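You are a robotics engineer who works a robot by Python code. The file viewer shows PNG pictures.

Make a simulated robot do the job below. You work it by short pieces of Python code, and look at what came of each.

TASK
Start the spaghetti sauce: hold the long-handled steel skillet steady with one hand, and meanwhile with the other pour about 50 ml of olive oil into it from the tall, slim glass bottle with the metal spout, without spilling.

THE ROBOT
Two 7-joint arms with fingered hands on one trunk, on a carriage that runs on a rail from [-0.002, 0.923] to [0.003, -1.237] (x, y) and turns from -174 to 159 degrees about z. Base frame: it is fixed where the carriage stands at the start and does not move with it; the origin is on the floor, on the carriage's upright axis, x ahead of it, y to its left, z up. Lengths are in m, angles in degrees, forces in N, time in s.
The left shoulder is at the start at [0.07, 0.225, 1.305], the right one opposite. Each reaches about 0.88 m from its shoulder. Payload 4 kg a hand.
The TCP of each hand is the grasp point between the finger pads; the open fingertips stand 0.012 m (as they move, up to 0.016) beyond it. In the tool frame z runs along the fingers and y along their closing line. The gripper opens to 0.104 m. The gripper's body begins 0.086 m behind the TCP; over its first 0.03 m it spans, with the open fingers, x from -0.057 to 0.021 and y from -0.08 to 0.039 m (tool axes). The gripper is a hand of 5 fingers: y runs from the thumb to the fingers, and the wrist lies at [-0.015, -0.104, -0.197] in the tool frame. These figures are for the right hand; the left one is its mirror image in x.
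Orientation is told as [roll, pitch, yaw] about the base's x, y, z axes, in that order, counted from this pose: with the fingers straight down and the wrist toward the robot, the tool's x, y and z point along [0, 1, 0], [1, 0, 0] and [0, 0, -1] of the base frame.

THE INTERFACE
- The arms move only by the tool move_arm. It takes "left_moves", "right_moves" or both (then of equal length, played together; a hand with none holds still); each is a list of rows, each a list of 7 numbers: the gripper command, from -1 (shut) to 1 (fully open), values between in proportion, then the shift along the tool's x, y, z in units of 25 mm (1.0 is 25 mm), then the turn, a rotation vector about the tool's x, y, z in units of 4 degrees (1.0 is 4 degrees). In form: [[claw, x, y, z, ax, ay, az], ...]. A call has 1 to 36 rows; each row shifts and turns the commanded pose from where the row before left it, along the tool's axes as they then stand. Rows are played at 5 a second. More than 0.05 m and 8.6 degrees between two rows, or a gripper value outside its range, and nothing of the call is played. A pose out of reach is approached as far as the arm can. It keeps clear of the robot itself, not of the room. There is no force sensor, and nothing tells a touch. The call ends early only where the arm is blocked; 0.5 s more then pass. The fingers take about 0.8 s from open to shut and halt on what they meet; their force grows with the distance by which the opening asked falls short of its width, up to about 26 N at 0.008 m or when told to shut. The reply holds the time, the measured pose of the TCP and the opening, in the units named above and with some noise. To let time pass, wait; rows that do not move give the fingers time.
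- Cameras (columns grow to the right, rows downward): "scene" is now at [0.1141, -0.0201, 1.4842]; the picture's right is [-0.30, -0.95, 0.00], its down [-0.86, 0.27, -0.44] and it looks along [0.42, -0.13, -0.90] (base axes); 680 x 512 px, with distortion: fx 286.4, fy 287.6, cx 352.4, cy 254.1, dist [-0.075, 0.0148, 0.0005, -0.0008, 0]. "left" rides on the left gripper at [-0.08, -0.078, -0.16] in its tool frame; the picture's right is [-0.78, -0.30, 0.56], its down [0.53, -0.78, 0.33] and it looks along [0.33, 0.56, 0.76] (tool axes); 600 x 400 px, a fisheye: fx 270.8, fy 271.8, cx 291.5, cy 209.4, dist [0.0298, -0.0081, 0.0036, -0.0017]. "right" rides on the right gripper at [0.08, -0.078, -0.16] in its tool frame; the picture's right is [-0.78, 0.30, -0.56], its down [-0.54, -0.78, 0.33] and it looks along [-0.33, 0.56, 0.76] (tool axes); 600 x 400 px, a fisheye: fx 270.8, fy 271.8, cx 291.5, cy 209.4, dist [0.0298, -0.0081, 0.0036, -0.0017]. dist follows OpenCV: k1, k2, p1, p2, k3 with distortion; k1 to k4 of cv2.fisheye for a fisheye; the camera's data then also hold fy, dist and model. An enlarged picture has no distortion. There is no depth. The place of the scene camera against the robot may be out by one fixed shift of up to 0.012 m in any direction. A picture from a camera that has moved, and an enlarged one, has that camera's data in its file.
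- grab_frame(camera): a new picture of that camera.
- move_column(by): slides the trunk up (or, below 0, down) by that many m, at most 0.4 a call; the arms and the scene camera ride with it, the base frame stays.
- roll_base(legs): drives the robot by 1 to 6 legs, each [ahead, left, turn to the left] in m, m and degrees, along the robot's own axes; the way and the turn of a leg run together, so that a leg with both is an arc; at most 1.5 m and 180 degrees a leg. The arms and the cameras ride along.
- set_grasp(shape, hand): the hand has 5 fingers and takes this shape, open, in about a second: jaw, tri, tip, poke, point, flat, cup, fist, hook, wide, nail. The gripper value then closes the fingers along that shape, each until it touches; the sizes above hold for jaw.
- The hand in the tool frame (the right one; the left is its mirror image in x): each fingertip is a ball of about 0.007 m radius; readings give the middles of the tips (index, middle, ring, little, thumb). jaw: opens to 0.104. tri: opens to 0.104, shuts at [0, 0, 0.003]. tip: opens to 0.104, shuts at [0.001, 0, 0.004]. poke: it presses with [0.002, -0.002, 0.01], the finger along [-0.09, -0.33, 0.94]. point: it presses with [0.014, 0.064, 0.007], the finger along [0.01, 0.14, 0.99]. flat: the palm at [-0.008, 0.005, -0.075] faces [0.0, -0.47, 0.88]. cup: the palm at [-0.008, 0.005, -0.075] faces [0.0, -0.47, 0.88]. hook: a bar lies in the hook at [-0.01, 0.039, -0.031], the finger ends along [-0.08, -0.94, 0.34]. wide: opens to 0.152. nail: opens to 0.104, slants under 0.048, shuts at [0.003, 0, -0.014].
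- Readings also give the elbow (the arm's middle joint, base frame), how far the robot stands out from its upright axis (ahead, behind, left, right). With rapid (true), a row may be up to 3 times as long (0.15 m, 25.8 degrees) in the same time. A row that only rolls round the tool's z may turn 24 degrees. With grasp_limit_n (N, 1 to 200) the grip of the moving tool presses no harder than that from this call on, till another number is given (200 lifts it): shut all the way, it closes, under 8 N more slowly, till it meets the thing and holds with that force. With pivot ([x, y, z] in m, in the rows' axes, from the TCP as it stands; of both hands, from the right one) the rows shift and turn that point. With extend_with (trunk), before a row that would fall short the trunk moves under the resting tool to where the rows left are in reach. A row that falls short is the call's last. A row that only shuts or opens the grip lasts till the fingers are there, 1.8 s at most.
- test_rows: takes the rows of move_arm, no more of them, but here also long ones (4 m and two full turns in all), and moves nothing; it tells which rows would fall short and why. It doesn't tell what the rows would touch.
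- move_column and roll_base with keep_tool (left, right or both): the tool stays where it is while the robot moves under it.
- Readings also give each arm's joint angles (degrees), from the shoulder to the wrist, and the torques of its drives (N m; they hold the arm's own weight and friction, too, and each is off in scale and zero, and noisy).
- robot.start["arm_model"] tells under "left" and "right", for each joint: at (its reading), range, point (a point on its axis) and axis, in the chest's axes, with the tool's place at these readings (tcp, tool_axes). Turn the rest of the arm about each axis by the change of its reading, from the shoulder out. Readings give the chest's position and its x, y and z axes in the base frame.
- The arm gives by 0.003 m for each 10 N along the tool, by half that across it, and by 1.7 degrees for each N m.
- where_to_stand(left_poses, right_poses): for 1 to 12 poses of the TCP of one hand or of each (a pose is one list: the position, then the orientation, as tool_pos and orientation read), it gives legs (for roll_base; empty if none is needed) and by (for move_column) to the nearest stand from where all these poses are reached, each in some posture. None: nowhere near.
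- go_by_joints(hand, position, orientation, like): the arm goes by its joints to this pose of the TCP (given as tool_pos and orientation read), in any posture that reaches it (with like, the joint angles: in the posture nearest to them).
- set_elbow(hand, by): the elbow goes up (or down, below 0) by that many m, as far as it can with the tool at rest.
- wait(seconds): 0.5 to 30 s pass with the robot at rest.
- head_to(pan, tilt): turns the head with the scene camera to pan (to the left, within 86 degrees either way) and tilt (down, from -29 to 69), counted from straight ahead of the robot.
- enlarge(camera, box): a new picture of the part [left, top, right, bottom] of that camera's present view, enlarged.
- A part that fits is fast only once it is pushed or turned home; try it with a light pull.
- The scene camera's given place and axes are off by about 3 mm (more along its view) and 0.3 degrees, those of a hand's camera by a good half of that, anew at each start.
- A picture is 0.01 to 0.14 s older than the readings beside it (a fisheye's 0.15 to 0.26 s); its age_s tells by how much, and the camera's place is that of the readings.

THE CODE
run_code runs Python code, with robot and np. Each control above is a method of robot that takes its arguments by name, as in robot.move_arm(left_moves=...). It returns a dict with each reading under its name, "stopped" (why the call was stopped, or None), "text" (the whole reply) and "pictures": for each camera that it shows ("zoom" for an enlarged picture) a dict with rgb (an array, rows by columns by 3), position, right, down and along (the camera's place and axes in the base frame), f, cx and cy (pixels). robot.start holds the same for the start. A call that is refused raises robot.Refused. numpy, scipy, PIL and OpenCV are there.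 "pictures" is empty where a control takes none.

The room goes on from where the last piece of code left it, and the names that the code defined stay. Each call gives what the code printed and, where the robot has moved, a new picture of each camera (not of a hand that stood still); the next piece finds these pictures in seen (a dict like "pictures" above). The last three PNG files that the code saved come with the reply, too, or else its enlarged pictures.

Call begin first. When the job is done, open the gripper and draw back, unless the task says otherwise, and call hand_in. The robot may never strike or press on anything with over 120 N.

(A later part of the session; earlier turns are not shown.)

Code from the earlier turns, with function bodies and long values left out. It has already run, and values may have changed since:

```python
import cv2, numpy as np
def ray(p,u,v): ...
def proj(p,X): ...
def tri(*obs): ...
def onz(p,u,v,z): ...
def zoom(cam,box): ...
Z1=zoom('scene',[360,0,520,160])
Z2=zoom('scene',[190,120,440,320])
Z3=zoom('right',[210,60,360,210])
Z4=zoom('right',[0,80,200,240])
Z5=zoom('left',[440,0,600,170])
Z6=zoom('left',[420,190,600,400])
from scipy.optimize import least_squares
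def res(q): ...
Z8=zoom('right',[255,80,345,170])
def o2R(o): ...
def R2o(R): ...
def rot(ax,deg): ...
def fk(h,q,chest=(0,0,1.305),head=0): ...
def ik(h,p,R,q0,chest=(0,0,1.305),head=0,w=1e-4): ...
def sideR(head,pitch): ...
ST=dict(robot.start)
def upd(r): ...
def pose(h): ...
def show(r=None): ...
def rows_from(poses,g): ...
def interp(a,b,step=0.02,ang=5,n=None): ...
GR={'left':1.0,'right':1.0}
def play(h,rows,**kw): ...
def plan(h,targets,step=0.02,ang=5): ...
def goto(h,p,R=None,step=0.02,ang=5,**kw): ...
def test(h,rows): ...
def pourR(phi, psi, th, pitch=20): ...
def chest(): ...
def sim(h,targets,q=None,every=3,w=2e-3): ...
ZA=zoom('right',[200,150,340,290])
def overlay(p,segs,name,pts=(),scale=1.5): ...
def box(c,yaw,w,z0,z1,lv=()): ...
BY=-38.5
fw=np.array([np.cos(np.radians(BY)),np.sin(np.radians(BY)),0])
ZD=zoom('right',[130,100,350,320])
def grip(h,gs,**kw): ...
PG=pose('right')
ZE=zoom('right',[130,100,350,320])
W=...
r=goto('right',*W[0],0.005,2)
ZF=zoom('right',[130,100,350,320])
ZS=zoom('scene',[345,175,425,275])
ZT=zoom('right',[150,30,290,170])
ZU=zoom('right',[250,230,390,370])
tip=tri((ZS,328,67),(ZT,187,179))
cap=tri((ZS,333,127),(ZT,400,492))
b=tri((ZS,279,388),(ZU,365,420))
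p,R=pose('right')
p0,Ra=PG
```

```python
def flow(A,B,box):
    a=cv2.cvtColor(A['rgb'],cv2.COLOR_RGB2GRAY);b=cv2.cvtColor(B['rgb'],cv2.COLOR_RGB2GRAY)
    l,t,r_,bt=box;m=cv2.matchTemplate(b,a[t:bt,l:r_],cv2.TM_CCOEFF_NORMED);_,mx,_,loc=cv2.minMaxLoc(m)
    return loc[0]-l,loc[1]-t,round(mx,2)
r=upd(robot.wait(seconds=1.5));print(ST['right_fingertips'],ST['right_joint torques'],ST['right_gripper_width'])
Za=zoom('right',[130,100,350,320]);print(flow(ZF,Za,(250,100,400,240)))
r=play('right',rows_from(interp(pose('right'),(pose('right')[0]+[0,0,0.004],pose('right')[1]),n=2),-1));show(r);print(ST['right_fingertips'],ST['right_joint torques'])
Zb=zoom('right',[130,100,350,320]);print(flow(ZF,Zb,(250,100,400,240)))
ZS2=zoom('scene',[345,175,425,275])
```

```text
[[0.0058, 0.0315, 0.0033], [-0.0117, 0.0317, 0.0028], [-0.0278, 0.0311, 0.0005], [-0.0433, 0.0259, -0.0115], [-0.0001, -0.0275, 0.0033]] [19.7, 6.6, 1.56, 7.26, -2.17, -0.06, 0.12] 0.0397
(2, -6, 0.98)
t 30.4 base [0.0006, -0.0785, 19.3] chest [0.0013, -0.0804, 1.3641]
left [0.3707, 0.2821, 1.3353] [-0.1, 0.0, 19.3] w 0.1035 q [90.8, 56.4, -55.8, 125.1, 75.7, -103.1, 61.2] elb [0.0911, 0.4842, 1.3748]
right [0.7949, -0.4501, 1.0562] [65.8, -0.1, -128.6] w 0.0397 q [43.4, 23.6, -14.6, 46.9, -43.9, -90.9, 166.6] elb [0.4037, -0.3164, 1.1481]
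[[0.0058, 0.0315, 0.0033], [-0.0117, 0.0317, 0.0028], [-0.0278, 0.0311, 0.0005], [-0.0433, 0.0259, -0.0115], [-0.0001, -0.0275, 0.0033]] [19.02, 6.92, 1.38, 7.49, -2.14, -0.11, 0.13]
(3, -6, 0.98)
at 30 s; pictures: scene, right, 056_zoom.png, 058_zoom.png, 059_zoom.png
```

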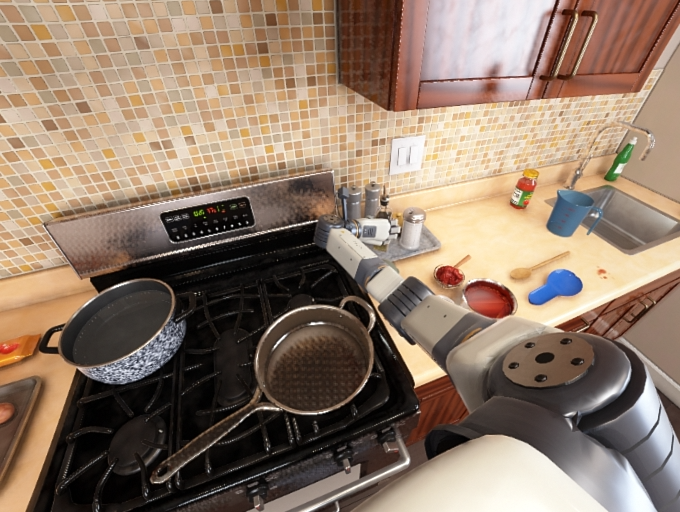

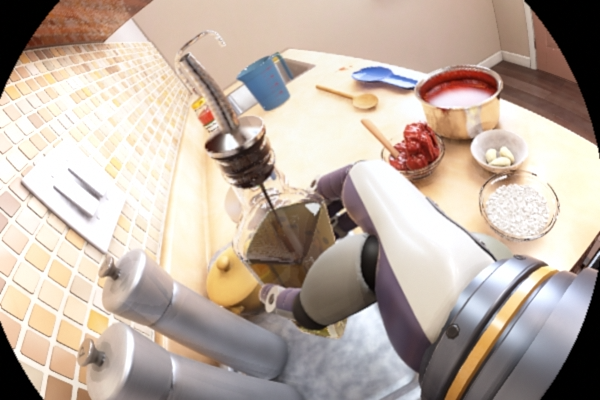

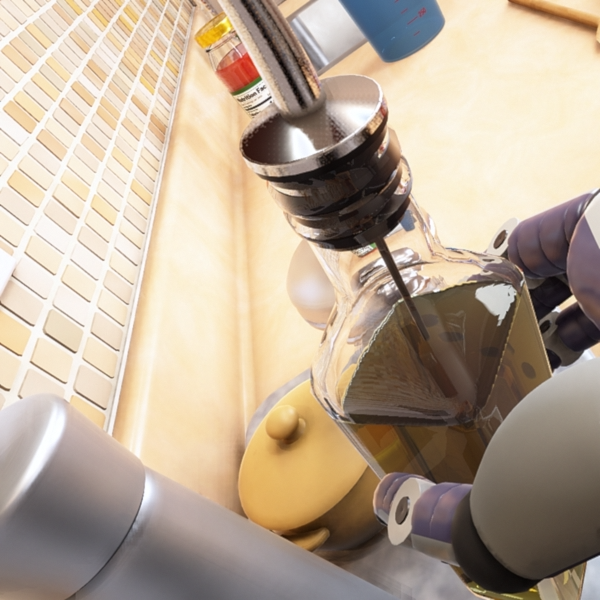

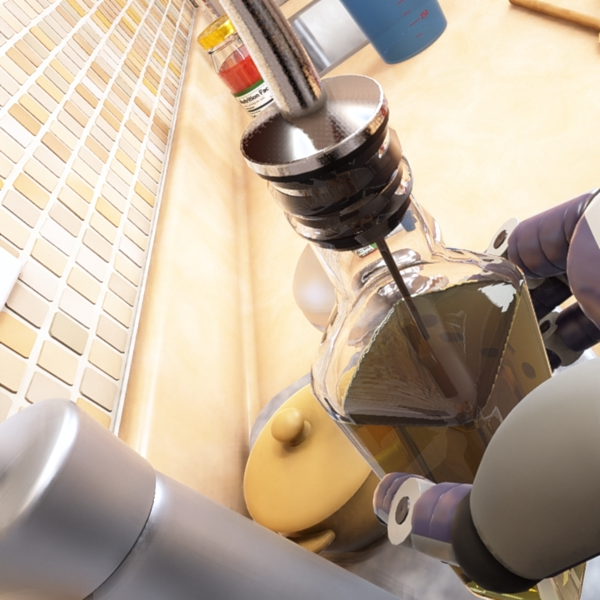

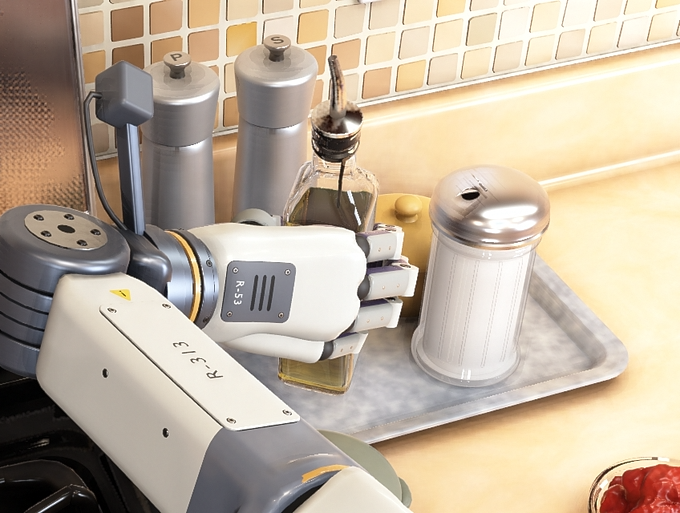

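```python
def toolcam(pic,P):
    p,R=P;q=dict(pic);q['position']=R.T@(np.array(pic['position'])-p)
    for k in('right','down','along'): q[k]=R.T@np.array(pic[k])
    return q
RN=seen['right'];TC=toolcam(RN,pose('right'));print({k:v for k,v in TC.items() if k!='rgb'})
def tc(pic):
    q=dict(pic)
    for k in('position','right','down','along'): q[k]=TC[k]
    return q
def ony(p,u,v,y):
    o,d=ray(p,u,v);return o+d*(y-o[1])/d[1]
print('before tip',ony(tc(RN),120,75,-0.003),'cap',ony(tc(ZE),266/1.5,163/1.5,0.002),'vent top',ony(tc(ZE),400/1.5,300/1.5,0.006))
print('after tip',ony(tc(RN),182,55,-0.003),'cap',ony(tc(Zb),314,122,0.002),'vent top',ony(tc(Zb),378,242,0.006))
print('base before',ony(tc(RN),358,334,-0.021),'after',ony(tc(RN),341,335,-0.021))
```

```text
{'position': array([ 0.0803, -0.0765, -0.1599]), 'right': array([-0.7758,  0.2982, -0.556 ]), 'down': array([-0.5355, -0.7773,  0.3303]), 'along': array([-0.3337,  0.554 ,  0.7627]), 'f': 270.8, 'cx': 291.5, 'cy': 209.4, 'fy': 271.8, 'dist': array([ 0.0298, -0.0081,  0.0036, -0.0017]), 'model': 'fisheye', 'age_s': 0.213}
before tip [ 0.1371 -0.003  -0.068 ] cap [ 0.1005  0.002  -0.0523] vent top [ 0.0774  0.006  -0.0375]
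after tip [ 0.1115 -0.003  -0.0964] cap [ 0.0789  0.002  -0.0725] vent top [ 0.0529  0.006  -0.0485]
base before [-0.1029 -0.021   0.0164] after [-0.1065 -0.021   0.0424]
at 30 s; pictures: none, as the robot has not moved
```

```python
p0,Ra=PG
mb=np.mean([[0.1371,0,-0.068],[0.1005,0,-0.0523],[-0.1029,0,0.0164]],0);ma=np.mean([[0.1115,0,-0.0964],[0.0789,0,-0.0725],[-0.1065,0,0.0424]],0)
Rn=Ra@rot([0,1,0],-13.1);pn=p0+Ra@mb-Rn@ma;print(pn,R2o(Rn))
rows=plan('right',[(pn+[0,0,0.018],Rn),(pn,Rn)],0.005,1.5);test('right',rows)
r=goto('right',pn+[0,0,0.018],Rn,0.005,1.5);show(r);print(ST['right_fingertips'],ST['right_joint torques'])
Zc=zoom('right',[130,100,350,320]);print(flow(Zb,Zc,(250,100,400,240)))
ZS3=zoom('scene',[345,175,425,275])
```

```text
[ 0.7965 -0.4534  1.0358] [  52.8   -0.3 -128.5]
every row is in reach
right fingertips at the last pose, as now bent (base frame): [[0.782, -0.483, 1.039], [0.774, -0.476, 1.026], [0.764, -0.468, 1.014], [0.752, -0.453, 1.01], [0.815, -0.434, 1.035]]
t 32.5 base [0.0006, -0.0786, 19.3] chest [0.0014, -0.0805, 1.3641]
left [0.3708, 0.282, 1.3353] [-0.1, 0.0, 19.3] w 0.1035 q [90.8, 56.4, -55.8, 125.1, 75.7, -103.1, 61.2] elb [0.0911, 0.4842, 1.3748]
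right [0.7983, -0.4536, 1.0535] [53.2, -0.4, -128.1] w 0.0398 q [47.3, 24.0, -11.1, 45.3, -37.5, -92.4, 154.2] elb [0.4142, -0.3144, 1.1671]
[[0.0058, 0.0315, 0.0033], [-0.0117, 0.0317, 0.0028], [-0.0269, 0.0298, -0.0003], [-0.0434, 0.025, -0.0119], [0.0019, -0.0271, 0.0027]] [19.56, 6.52, 1.2, 7.78, -1.97, 0.0, 0.1]
(14, -9, 0.76)
at 33 s; pictures: scene, right, 063_zoom.png, 064_zoom.png
```

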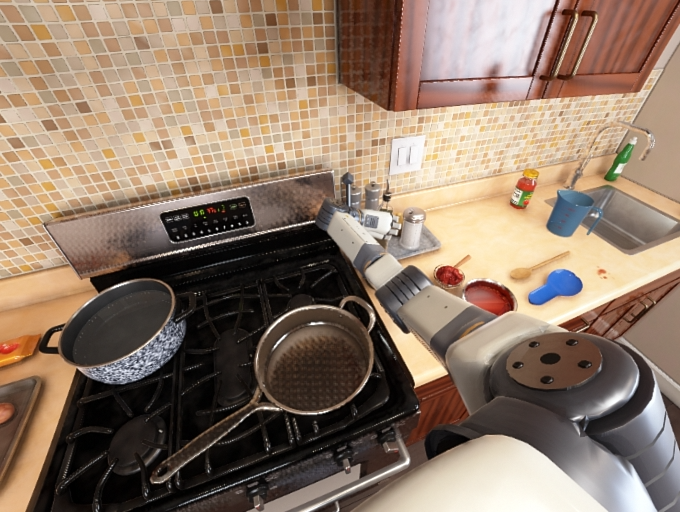

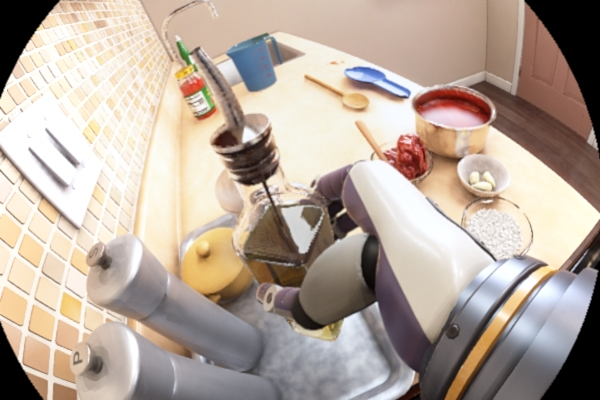

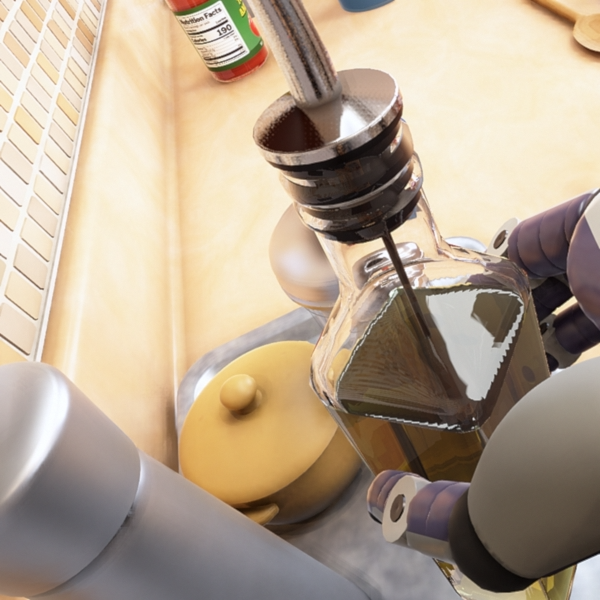

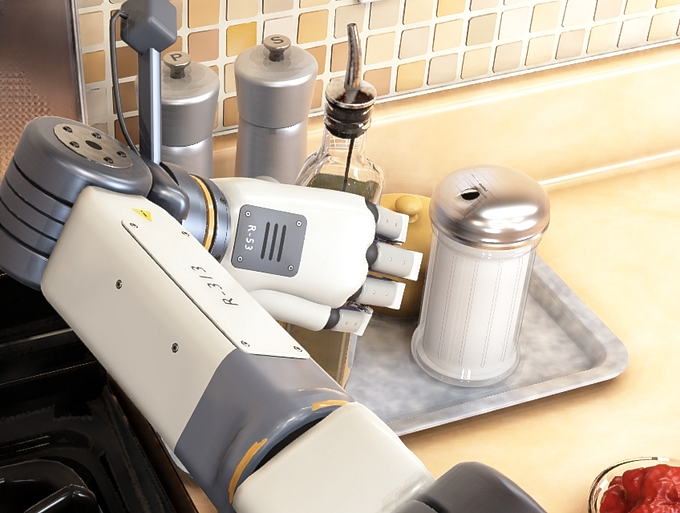

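```python
RN=seen['right'];p,R=pose('right')
tipn=ony(tc(RN),197,50,-0.003);capn=ony(tc(Zc),328,116,0.002);bn=ony(tc(RN),335,340,-0.021)
print(tipn,capn,bn)
for X in(tipn,capn,bn): print(p+R@X)
print('orig');
for X in([0.1371,-0.003,-0.068],[0.1005,0.002,-0.0523],[-0.1029,-0.021,0.0164]): print(PG[0]+PG[1]@X)
ZU=zoom('right',[270,270,370,370]);ZT=zoom('right',[160,30,290,160])
print(tri((ZS3,352,26),(RN,197,50)))
```

```text
[ 0.107  -0.003  -0.1019] [ 0.0776  0.002  -0.0759] [-0.1269 -0.021   0.0721]
[ 0.7871 -0.4397  1.2002]
[ 0.7863 -0.4458  1.1612]
[ 0.7962 -0.4266  0.9086]
orig
[ 0.7914 -0.4445  1.1813]
[ 0.7877 -0.4482  1.1415]
[ 0.7854 -0.4184  0.9277]
(array([ 0.7862, -0.4484,  1.1973]), array([0.0042, 0.0042]))
at 33 s; pictures: 066_zoom.png, 067_zoom.png
```

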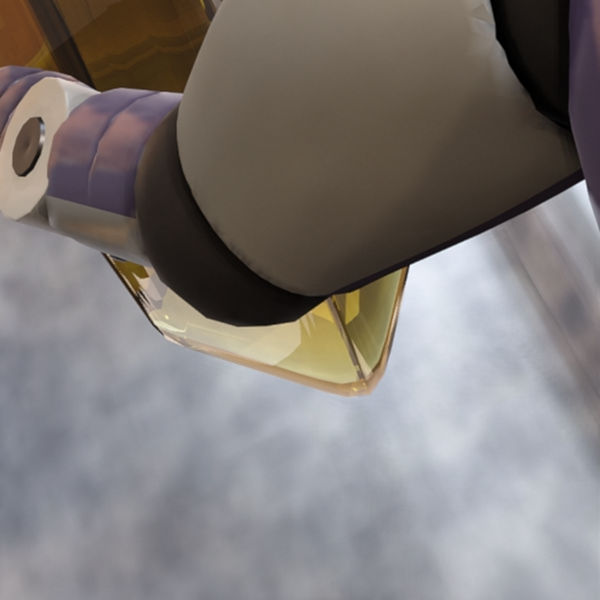

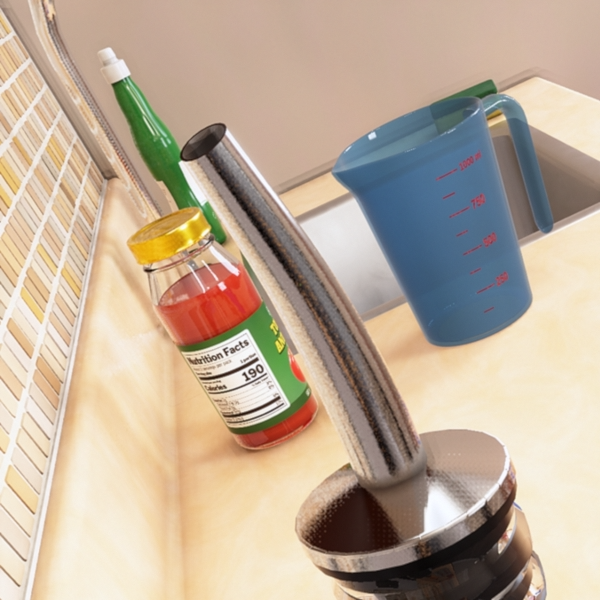

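```python
p,R=pose('right');Rn=R@rot([0,1,0],-2.8)
r=goto('right',p+[-0.001,0.001,-0.010],Rn,0.003,1);show(r);print(ST['right_fingertips'],ST['right_joint torques'])
for i in range(4):
    r=play('right',[[-1]+list(Rn.T@np.array([0,0,-0.003])/0.025)+[0,0,0]])
    print(ST['right_tool_pos'],ST['right_orientation'],ST['right_joint torques'])
    Zd=zoom('right',[130,100,350,320]);print(flow(Zc,Zd,(250,100,400,240)))
ZS3=zoom('scene',[345,175,425,275])
```

```text
t 33.7 base [0.0006, -0.0785, 19.3] chest [0.0013, -0.0805, 1.3641]
left [0.3707, 0.282, 1.3353] [-0.1, 0.0, 19.3] w 0.1035 q [90.8, 56.4, -55.8, 125.1, 75.7, -103.1, 61.2] elb [0.0911, 0.4842, 1.3748]
right [0.7967, -0.4525, 1.0442] [50.4, -0.3, -128.0] w 0.0388 q [47.9, 23.7, -10.3, 43.7, -36.2, -92.2, 152.8] elb [0.4179, -0.313, 1.1661]
[[0.0065, 0.0298, 0.0041], [-0.0117, 0.0317, 0.0028], [-0.0281, 0.0303, -0.0007], [-0.0434, 0.0253, -0.0113], [0.0003, -0.0268, 0.0031]] [19.78, 5.87, 1.05, 7.71, -1.92, 0.13, 0.15]
[0.797, -0.4534, 1.0405] [50.4, -0.2, -128.0] [19.8, 6.03, 1.09, 7.28, -1.96, 0.12, 0.14]
(-1, 10, 0.94)
[0.7967, -0.4526, 1.0388] [50.5, -0.3, -128.1] [19.44, 5.42, 0.9, 6.97, -1.71, 0.04, 0.09]
(0, 10, 0.94)
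[0.7968, -0.4512, 1.0378] [50.6, -0.3, -128.1] [17.53, 4.46, 0.98, 5.66, -0.88, 0.03, 0.03]
(1, 13, 0.93)
[0.796, -0.4507, 1.0372] [50.8, -0.4, -128.0] [15.57, 4.82, 1.6, 4.23, -0.25, -0.07, -0.07]
(1, 13, 0.93)
at 36 s; pictures: scene, right, 074_zoom.png, 076_zoom.png, 077_zoom.png
```

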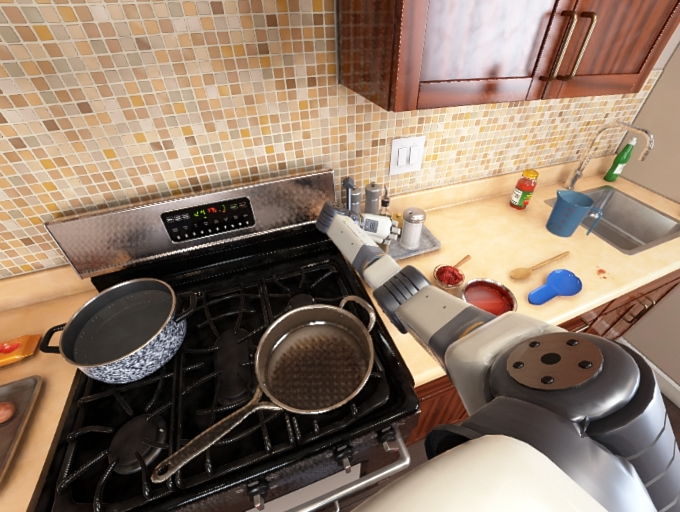

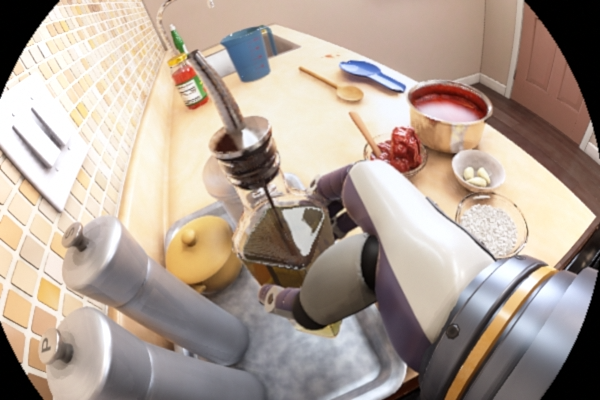

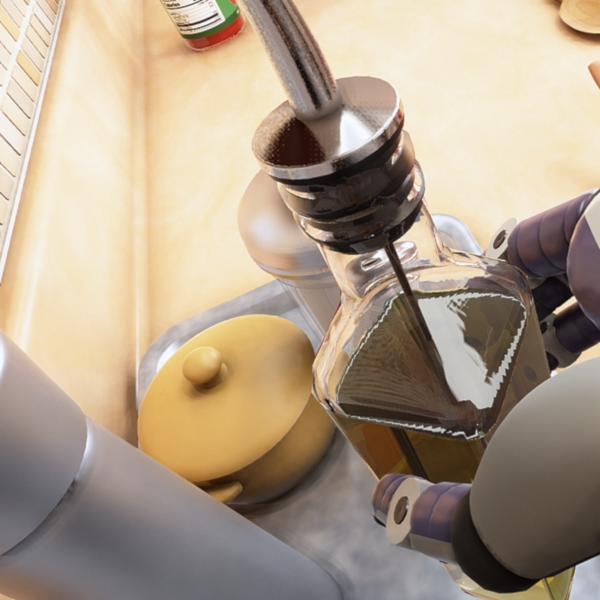

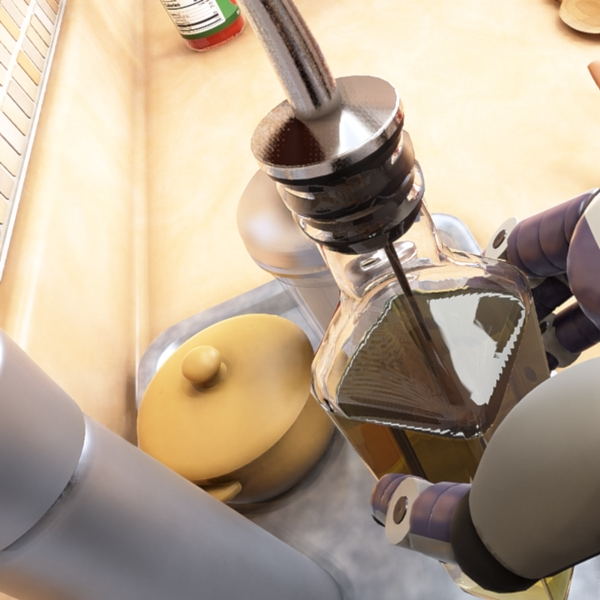

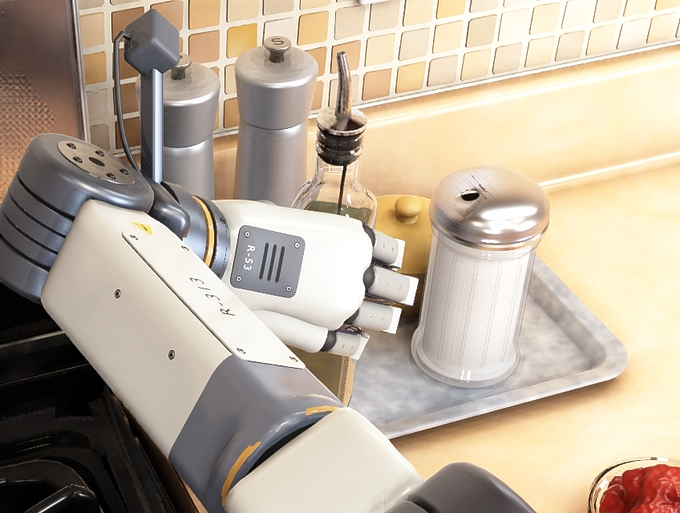

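```python
RN=seen['right'];p,R=pose('right')
tipn=ony(tc(RN),195,53,-0.004);capn=ony(tc(Zd),326,126,0.001)
print(p+R@tipn,p+R@capn,tri((ZS3,341,55),(RN,195,53)))
r=play('right',[[-1]+list(R.T@np.array([0,0,0.002])/0.025)+[0,0,0]]);print(ST['right_tool_pos'],ST['right_joint torques'])
r=grip('right',[-0.4,-0.3,-0.25,-0.2,-0.15,-0.1,-0.05,0,0.05,0.1,0.2,0.3]);show(r);print(ST['right_fingertips'],ST['right_joint torques'])
Ze=zoom('right',[130,100,350,320]);ZS4=zoom('scene',[345,175,425,275])
```

```text
[ 0.7906 -0.4401  1.1839] [ 0.7886 -0.4452  1.144 ] (array([ 0.7874, -0.4437,  1.1802]), array([0.0037, 0.0037]))
[0.7967, -0.4512, 1.0381] [16.51, 4.15, 1.23, 5.11, -0.51, -0.17, -0.08]
t 40.1 base [0.0006, -0.0785, 19.3] chest [-0.0, -0.08, 1.3636]
left [0.3699, 0.2831, 1.3353] [-0.1, 0.0, 19.3] w 0.1035 q [90.8, 56.4, -55.8, 125.1, 75.7, -103.1, 61.2] elb [0.0911, 0.4842, 1.3748]
right [0.7954, -0.4513, 1.0335] [50.4, -0.2, -128.1] w 0.068 q [47.8, 23.3, -10.2, 42.0, -36.4, -91.0, 154.1] elb [0.4132, -0.3117, 1.1663]
[[0.0061, 0.0413, 0.0043], [-0.0109, 0.0403, 0.0026], [-0.0271, 0.041, 0.0003], [-0.0415, 0.0423, -0.0133], [-0.001, -0.0421, 0.0031]] [16.83, 5.23, 1.3, 5.7, -0.97, 0.03, 0.0]
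at 40 s; pictures: scene, right, 081_zoom.png, 082_zoom.png
```

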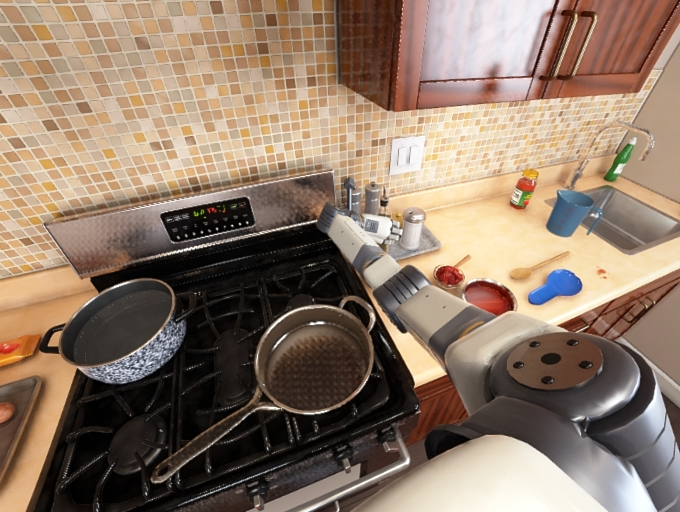

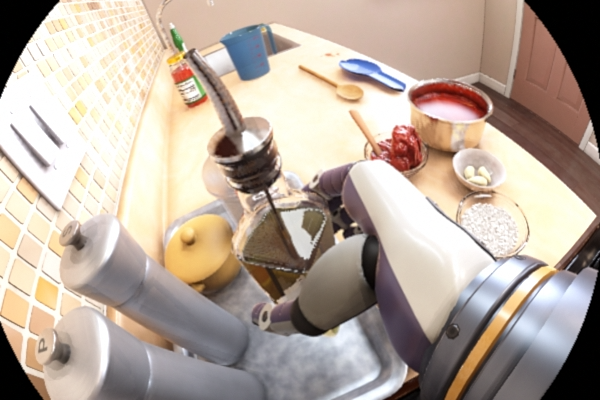

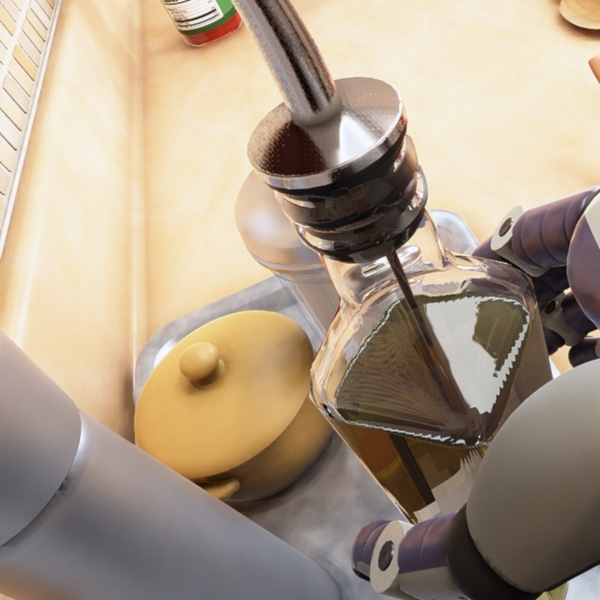

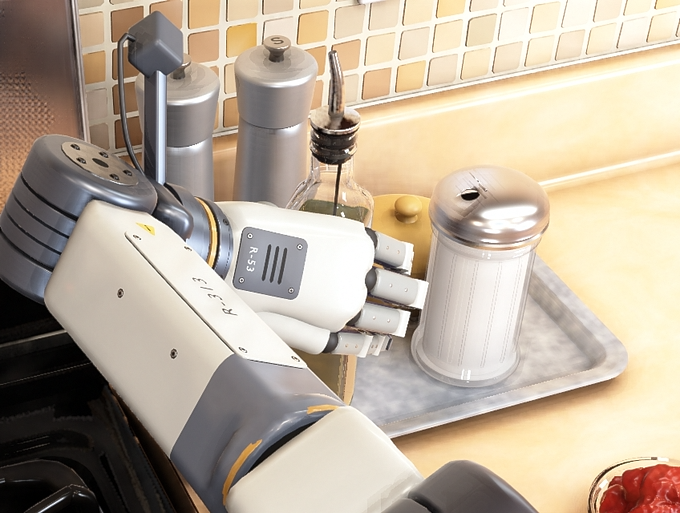

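```python
ch,hd=chest()
for pit in (10,14,18):
    Rt=sideR(BY,pit);P=np.array([0.788,-0.445,1.028])+0.007*fw
    q,e=ik('right',P,Rt,np.array(ST['right_joint angles']),ch,hd,w=5e-4);pts=fk('right',q,ch,hd)[2]
    print(pit,q.round(0),round(e,4),pts[3],pts[5])
    test('right',plan('right',[(P,Rt)],0.01,2))
# green pot knob and skillet helper handle heights
print('knob',tri((Z1,278,376),(Z3,176,416),(Z5,417,496)),tri((Z1,277,368),(Z5,421,488)))
print('helper',tri((Z2,578,80),(Z6,520,52),(Z4,441,508)))
```

```text
10 [ 39.   6.  25.  49. -89. -69. 169.] 0.2615 [ 0.3683 -0.2368  1.1125] [ 0.6863 -0.2533  1.0752]
every row is in reach
right fingertips at the last pose, as now bent (base frame): [[0.772, -0.486, 1.035], [0.768, -0.484, 1.018], [0.764, -0.48, 1.003], [0.75, -0.472, 0.99], [0.822, -0.42, 1.029]]
14 [ 41.   7.  26.  46. -89. -71. 169.] 0.1599 [ 0.3769 -0.2364  1.1207] [ 0.6943 -0.2517  1.0777]
every row is in reach
right fingertips at the last pose, as now bent (base frame): [[0.772, -0.486, 1.034], [0.768, -0.483, 1.018], [0.762, -0.479, 1.003], [0.748, -0.47, 0.991], [0.821, -0.42, 1.028]]
18 [ 43.   8.  24.  42. -87. -73. 169.] 0.0635 [ 0.3865 -0.2392  1.13  ] [ 0.7031 -0.2502  1.0811]
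every row is in reach
right fingertips at the last pose, as now bent (base frame): [[0.772, -0.487, 1.034], [0.767, -0.483, 1.018], [0.761, -0.478, 1.003], [0.746, -0.469, 0.993], [0.822, -0.42, 1.028]]
knob (array([ 0.6822, -0.3966,  0.9808]), array([0.0016, 0.0008, 0.0018])) (array([ 0.6856, -0.398 ,  0.9867]), array([0.0031, 0.0031]))
helper (array([ 0.5229, -0.2761,  1.0393]), array([0.0028, 0.0016, 0.0018]))
at 40 s; pictures: scene
```

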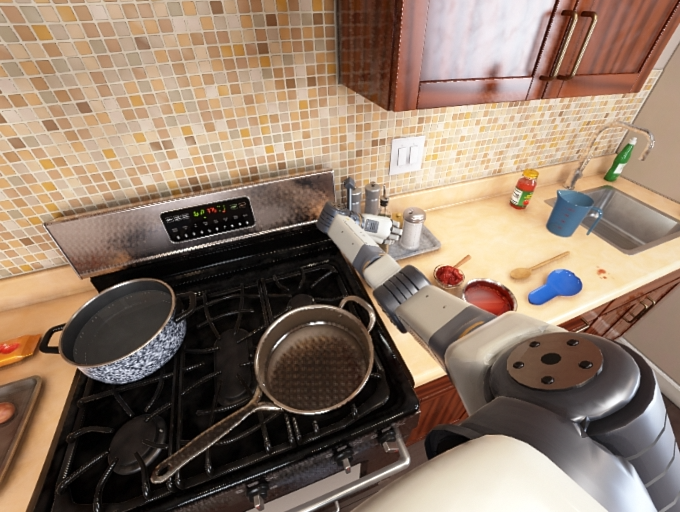

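```python
Rg=sideR(BY,28)
r=grip('right',[0.6,0.8])
r=goto('right',np.array([0.788,-0.445,1.03])-0.003*fw,Rg,0.005,2);show(r)
r=upd(robot.set_grasp(shape='tri',hand='right'));GR['right']=1.0;show(r);print(ST['right_fingertips'])
ZG=zoom('right',[130,100,350,320]);RG=robot.grab_frame(camera='right')['pictures']['right']
overlay(ZG,box((0.788,-0.445),BY,0.022,0.917,1.070),'a.png')
ZS5=zoom('scene',[345,175,425,275])
```

```text
t 42.6 base [0.0006, -0.0786, 19.3] chest [0.0001, -0.08, 1.3636]
left [0.37, 0.283, 1.3353] [-0.1, 0.0, 19.3] w 0.1035 q [90.8, 56.4, -55.8, 125.1, 75.7, -103.1, 61.2] elb [0.0911, 0.4842, 1.3748]
right [0.7853, -0.444, 1.0294] [62.0, -0.1, -128.5] w 0.0938 q [42.2, 22.5, -13.0, 46.4, -42.6, -90.8, 165.1] elb [0.3963, -0.3125, 1.1418]
t 43.5 base [0.0006, -0.0785, 19.3] chest [0.0001, -0.0799, 1.3636]
left [0.37, 0.2833, 1.3352] [-0.1, 0.0, 19.3] w 0.1035 q [90.8, 56.4, -55.8, 125.1, 75.7, -103.1, 61.2] elb [0.0911, 0.4842, 1.3748]
right [0.7854, -0.4438, 1.0295] [62.0, -0.1, -128.5] w 0.0983 q [42.2, 22.5, -13.0, 46.5, -42.6, -90.8, 165.2] elb [0.3963, -0.3125, 1.1418]
[[0.0069, 0.0591, 0.002], [-0.0086, 0.0586, 0.0036], [-0.0251, -0.0075, -0.0537], [-0.0372, -0.0089, -0.0559], [0.0002, -0.059, 0.0017]]
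at 43 s; pictures: scene, right, a.png
```

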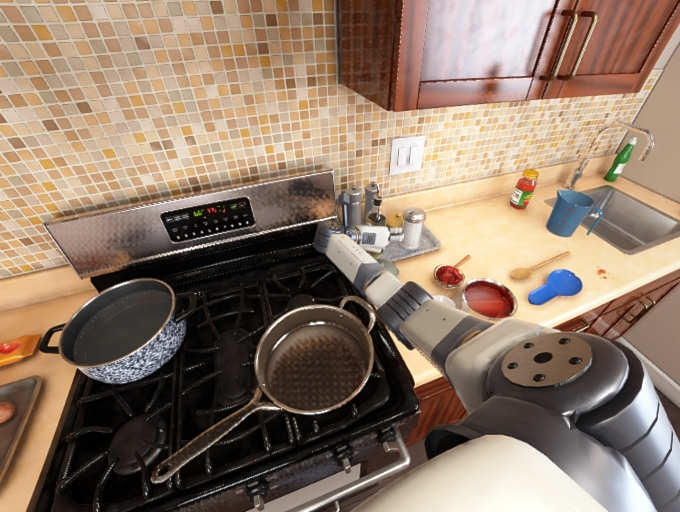

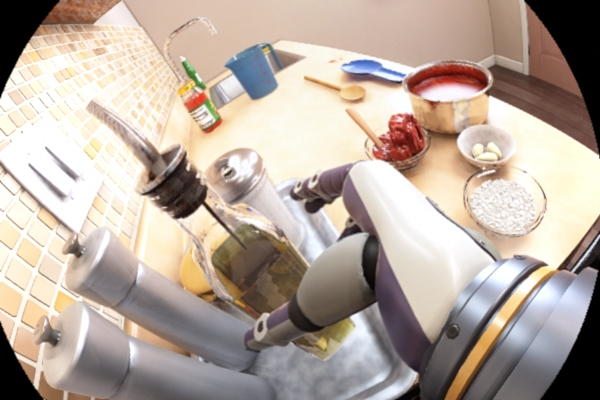

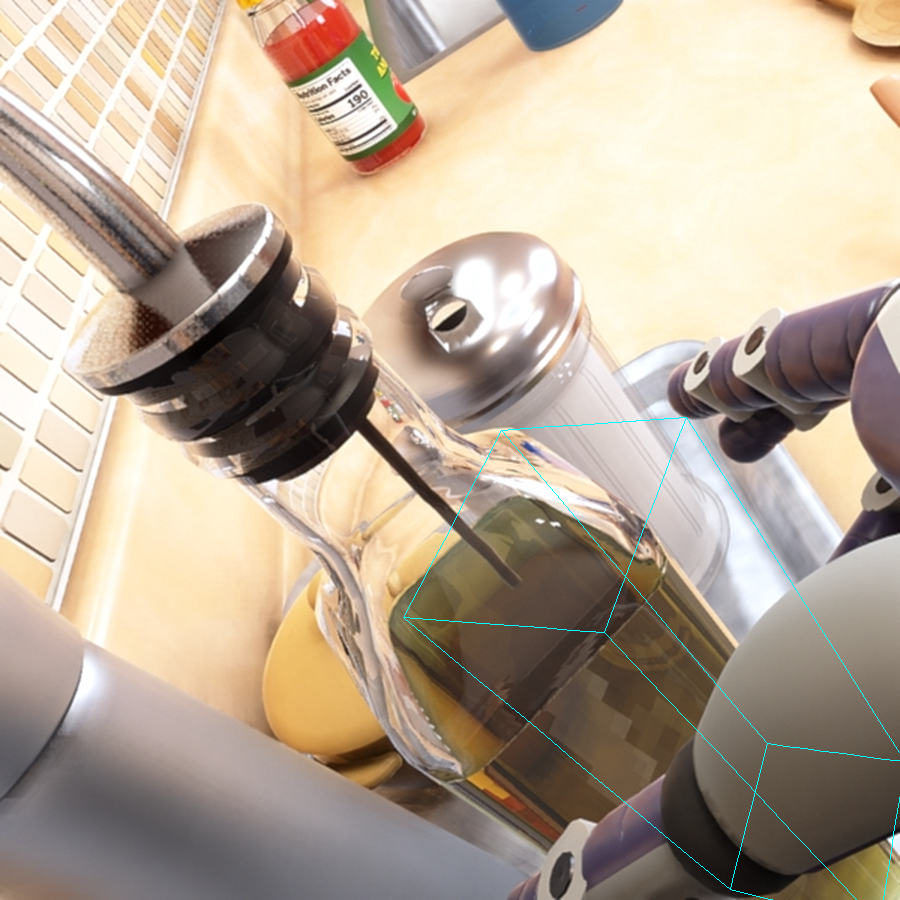

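```python
r=upd(robot.wait(seconds=1));print(ST['right_fingertips'])
RG=robot.grab_frame(camera='right')['pictures']['right']
ZG2=zoom('right',[130,100,350,320]);print(flow(ZG,ZG2,(60,140,260,320)))
ZH=zoom('right',[170,190,380,400])
ZS5=zoom('scene',[345,175,425,275])
```

```text
[[0.0069, 0.0591, 0.002], [-0.0089, 0.0592, 0.0038], [-0.0248, -0.0078, -0.0547], [-0.0362, -0.0085, -0.0622], [0.0001, -0.059, 0.0009]]
(0, 0, 1.0)
at 48 s; pictures: scene, 097_zoom.png, 098_zoom.png, 099_zoom.png
```

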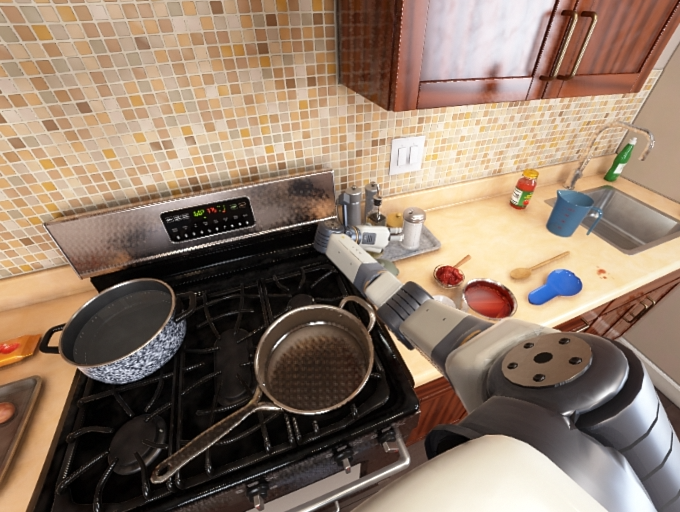

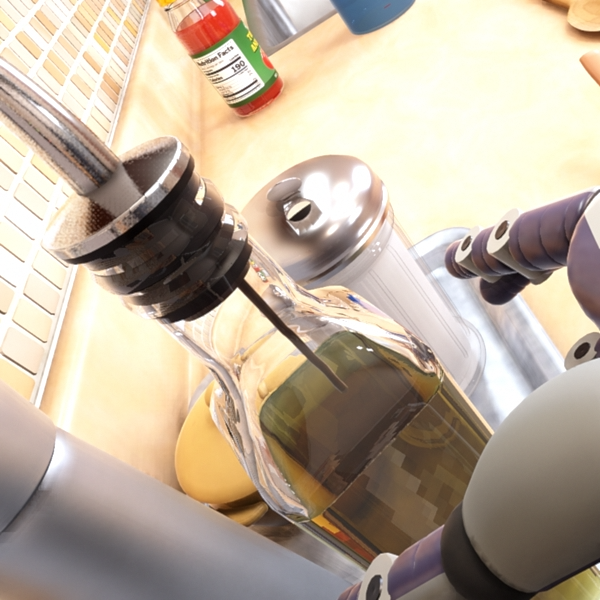

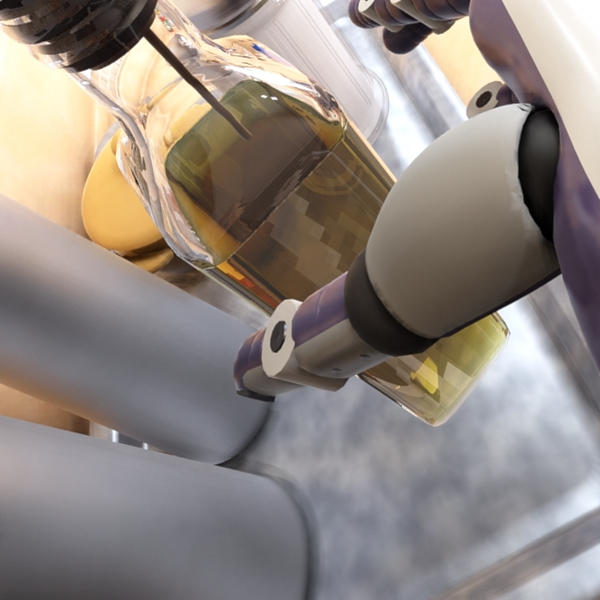

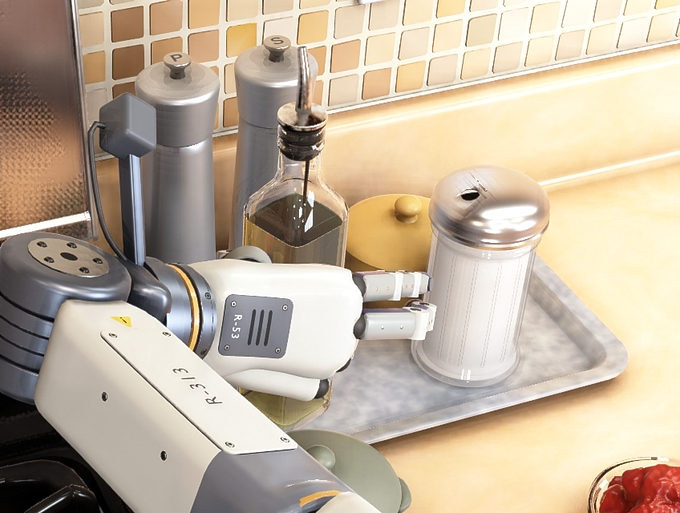

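```python
a=onz(ZG2,305,522,1.070);b=onz(ZG2,443,375,1.070);print(a,b,np.linalg.norm(a-b),np.degrees(np.arctan2(*(a-b)[[1,0]])))
a=onz(ZH,437,426,0.918);b=onz(ZH,510,332,0.918);print(a,b,np.linalg.norm(a-b),np.degrees(np.arctan2(*(a-b)[[1,0]])))
cs=[onz(ZS5,*uv,1.066) for uv in((247,218),(298,247),(343,222))];print(cs,[np.degrees(np.arctan2(*(cs[i]-cs[1])[[1,0]])) for i in(0,2)])
print('tip',tri((ZS5,302,48),(RG,91,104)),'cap',tri((ZS5,303,117),(ZG2,118,197)))
print('earlier (bottle at ~0.788,-0.445): cap',tri((ZS4,335,119),(Ze,328,128)))
print('cap on z',onz(ZG2,118,197,1.1415),onz(Ze,328,128,1.1415),onz(ZD,255/1.5,178/1.5,1.1415))
```

```text
[ 0.8131 -0.4037  1.07  ] [ 0.7713 -0.4206  1.07  ] 0.045077037048748055 22.002188808521275
[ 0.813  -0.4027  0.918 ] [ 0.771  -0.4194  0.918 ] 0.04522099998887261 21.748047463126667
[array([ 0.8047, -0.3991,  1.066 ]), array([ 0.7664, -0.4156,  1.066 ]), array([ 0.7802, -0.4517,  1.066 ])] [np.float64(23.325518031250585), np.float64(-69.08508760144863)]
tip (array([ 0.7985, -0.4238,  1.1808]), array([0.0027, 0.0027])) cap (array([ 0.796 , -0.4269,  1.1396]), array([0.0041, 0.0041]))
earlier (bottle at ~0.788,-0.445): cap (array([ 0.7882, -0.4456,  1.138 ]), array([0.0036, 0.0036]))
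cap on z [ 0.8002 -0.4319  1.1415] [ 0.7893 -0.4463  1.1415] [ 0.7901 -0.4534  1.1415]
at 48 s; pictures: none, as the robot has not moved
```

```python
def tangents(obs,z):
    # obs: (pic,u,v,side); fit circle centre and radius from silhouette rays (horizontal projection)
    def f(q):
        out=[]
        for p,u,v in obs:
            o,d=ray(p,u,v);d2=d[:2]/np.linalg.norm(d[:2]);w=q[:2]-o[:2]
            out.append(abs(d2[0]*w[1]-d2[1]*w[0])-q[2])
        return out
    return least_squares(f,z)
s=tangents([(ZS5,430,208),(ZS5,549,216),(Z8,389,490),(Z8,531,545),(ZA,283,150),(ZA,433,100)],[0.808,-0.556,0.035]);print(s.x,s.fun)
p,R=pose('right');sv=np.array([-fw[1],fw[0],0])
W=[(p-0.02*R[:,2]+0.003*sv,R),(p-0.075*R[:,2]+0.003*sv+[0,0,0.02],R)]
r=play('right',plan('right',W,0.008,2));show(r)
ZI=zoom('right',[120,130,370,380]);ZS6=zoom('scene',[345,175,425,275])
```

```text
[ 0.7993 -0.5681  0.0341] [ 0.0032  0.0042 -0.0047 -0.0052  0.0014  0.0011]
t 52.7 base [0.0006, -0.0785, 19.3] chest [0.0005, -0.0789, 1.365]
left [0.3699, 0.2831, 1.3353] [-0.1, 0.0, 19.3] w 0.1035 q [90.7, 56.4, -55.8, 125.3, 75.6, -103.0, 61.3] elb [0.0924, 0.4805, 1.3788]
right [0.7344, -0.4013, 1.0874] [62.0, -0.1, -128.6] w 0.0981 q [33.3, 15.9, -2.5, 71.8, -54.7, -100.7, 150.0] elb [0.3558, -0.2914, 1.1017]
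at 55 s; pictures: scene, right, 102_zoom.png, 103_zoom.png
```

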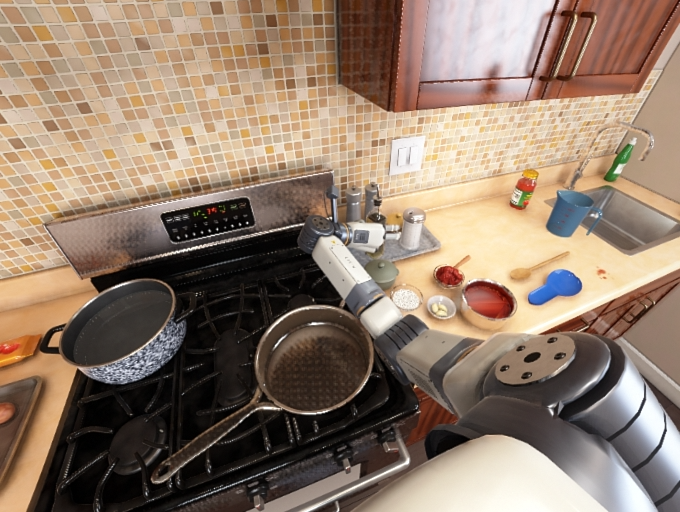

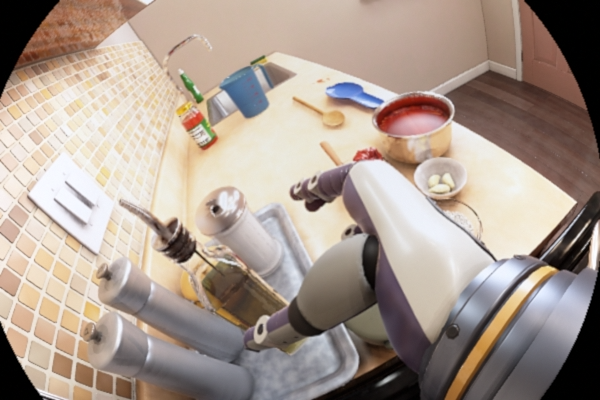

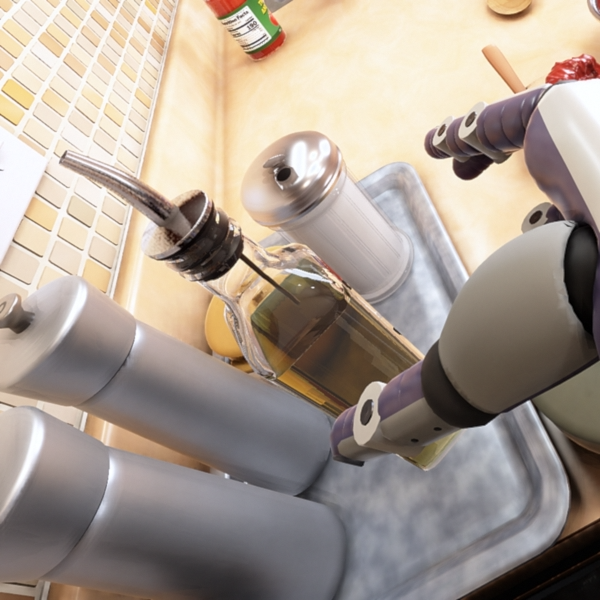

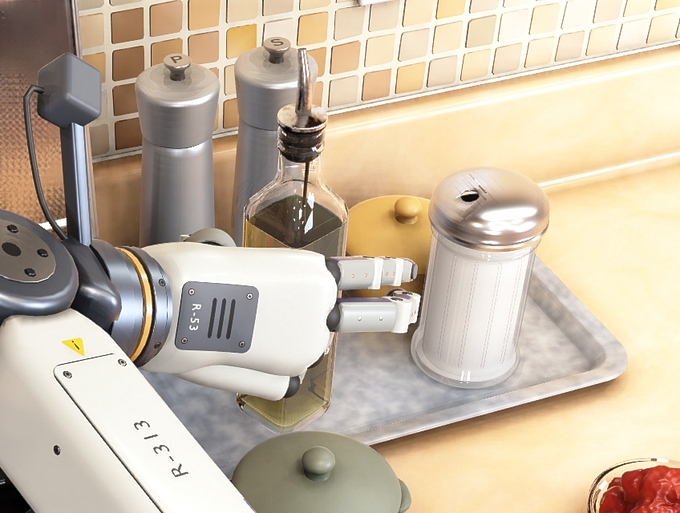

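```python
BC=np.array([0.8005,-0.4325]);BY2=22
f2=np.array([np.cos(np.radians(BY2)),np.sin(np.radians(BY2)),0]);s2=np.array([-f2[1],f2[0],0])
Rg2=sideR(BY2,24);pg2=np.array([*BC,1.016])-0.002*f2
W=[(np.array([0.70,-0.41,1.12]),sideR(-15,26)),(pg2-0.09*Rg2[:,2]+[0,0,0.04]+0.005*s2,Rg2),(pg2-0.05*Rg2[:,2]+0.005*s2,Rg2),(pg2,Rg2)]
sim('right',W,every=2)
rows=plan('right',W,0.02,5);print(len(rows));test('right',rows)
```

```text
0 [ 0.73 -0.4   1.09] [  33.   16.   -2.   72.  -55. -101.  150.] 0.0 elb [ 0.36 -0.29  1.1 ] wr [ 0.66 -0.21  1.17]
2 [ 0.72 -0.41  1.1 ] [ 23.  20.  -2.  89. -49. -96. 142.] 0.001 elb [ 0.31 -0.33  1.08] wr [ 0.6  -0.23  1.18]
4 [ 0.7  -0.41  1.12] [ 14.  25.   1. 103. -40. -89. 136.] 0.001 elb [ 0.28 -0.37  1.07] wr [ 0.55 -0.26  1.19]
6 [ 0.71 -0.43  1.11] [  5.  31.   7. 106. -29. -76. 134.] 0.001 elb [ 0.24 -0.42  1.08] wr [ 0.53 -0.31  1.18]
8 [ 0.71 -0.44  1.1 ] [ -3.  37.  12. 105. -17. -60. 132.] 0.001 elb [ 0.22 -0.46  1.1 ] wr [ 0.51 -0.37  1.17]
10 [ 0.72 -0.46  1.09] [-11.  45.  15. 101.  -4. -43. 129.] 0.001 elb [ 0.2  -0.51  1.13] wr [ 0.51 -0.43  1.16]
12 [ 0.74 -0.45  1.06] [ -4.  41.  11.  93.  -9. -38. 130.] 0.0 elb [ 0.22 -0.48  1.11] wr [ 0.53 -0.42  1.12]
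14 [ 0.78 -0.44  1.03] [  4.  37.   7.  82. -14. -34. 130.] 0.0 elb [ 0.25 -0.45  1.1 ] wr [ 0.56 -0.41  1.09]
15 [ 0.8  -0.43  1.02] [  9.  36.   5.  76. -16. -31. 129.] 0.0 elb [ 0.27 -0.44  1.1 ] wr [ 0.59 -0.41  1.08]
20
every row is in reach
right fingertips at the last pose, as now bent (base frame): [[0.828, -0.485, 1.021], [0.822, -0.487, 1.005], [0.741, -0.448, 1.015], [0.73, -0.452, 1.007], [0.779, -0.377, 1.015]]
at 57 s; pictures: scene
```

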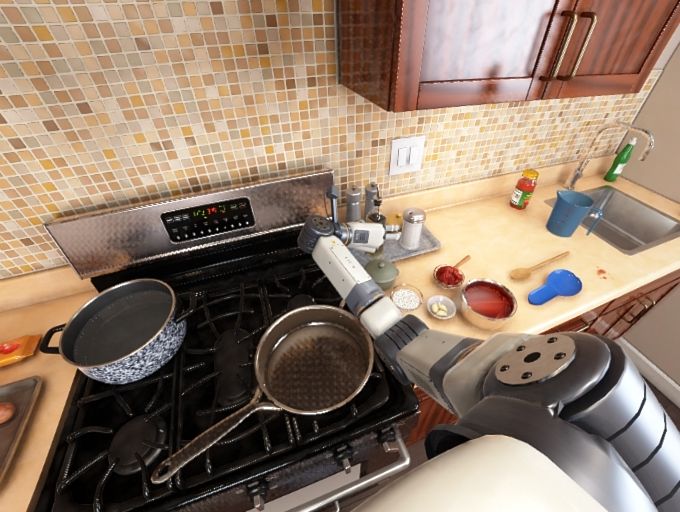

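```python
Rg2=sideR(BY2,12);pg2=np.array([*BC,1.021])+0.005*f2
W=[(np.array([0.70,-0.41,1.12]),sideR(-15,26)),(np.array([*BC,1.10])-0.11*f2+0.005*s2,sideR(BY2,20))]
r=play('right',plan('right',W,0.015,4));show(r)
r=upd(robot.set_grasp(shape='jaw',hand='right'));print(ST['right_fingertips'])
r=grip('right',[0.5,0.5]);print(ST['right_fingertips'],ST['right_gripper_width'])
RJ=robot.grab_frame(camera='right')['pictures']['right']
def zoomat(cam,pic,pts,m=15):
    uv=proj(pic,pts);lo=uv.min(0)-m;hi=uv.max(0)+m;c=(lo+hi)/2;hw=(hi-lo).max()/2
    H,Wd=pic['rgb'].shape[:2]
    return zoom(cam,[max(0,c[0]-hw),max(0,c[1]-hw),min(Wd,c[0]+hw),min(H,c[1]+hw)])
ZJ=zoomat('right',RJ,[[*BC,0.917],[*BC,1.18]])
overlay(ZJ,box(BC,BY2,0.0225,0.917,1.070),'a.png')
```

```text
t 62.9 base [0.0006, -0.0786, 19.3] chest [0.0004, -0.0793, 1.3647]
left [0.3699, 0.2828, 1.3353] [-0.1, 0.0, 19.3] w 0.1035 q [90.7, 56.4, -55.8, 125.2, 75.6, -103.0, 61.3] elb [0.0924, 0.4805, 1.3788]
right [0.6982, -0.4689, 1.1016] [70.1, 0.2, -67.9] w 0.0981 q [-16.7, 42.8, 21.0, 104.2, -6.0, -38.7, 132.0] elb [0.1685, -0.5103, 1.123]
[[0.0054, 0.059, 0.003], [-0.0115, 0.0598, 0.0042], [-0.0276, 0.0509, 0.0019], [-0.0426, 0.0494, -0.0145], [0.0001, -0.059, 0.0009]]
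[[0.0057, 0.0455, 0.004], [-0.011, 0.0471, 0.0039], [-0.0276, 0.0469, 0.0005], [-0.0431, 0.0485, -0.0149], [0.0001, -0.0461, 0.0019]] 0.0756
at 66 s; pictures: scene, right, a.png
```

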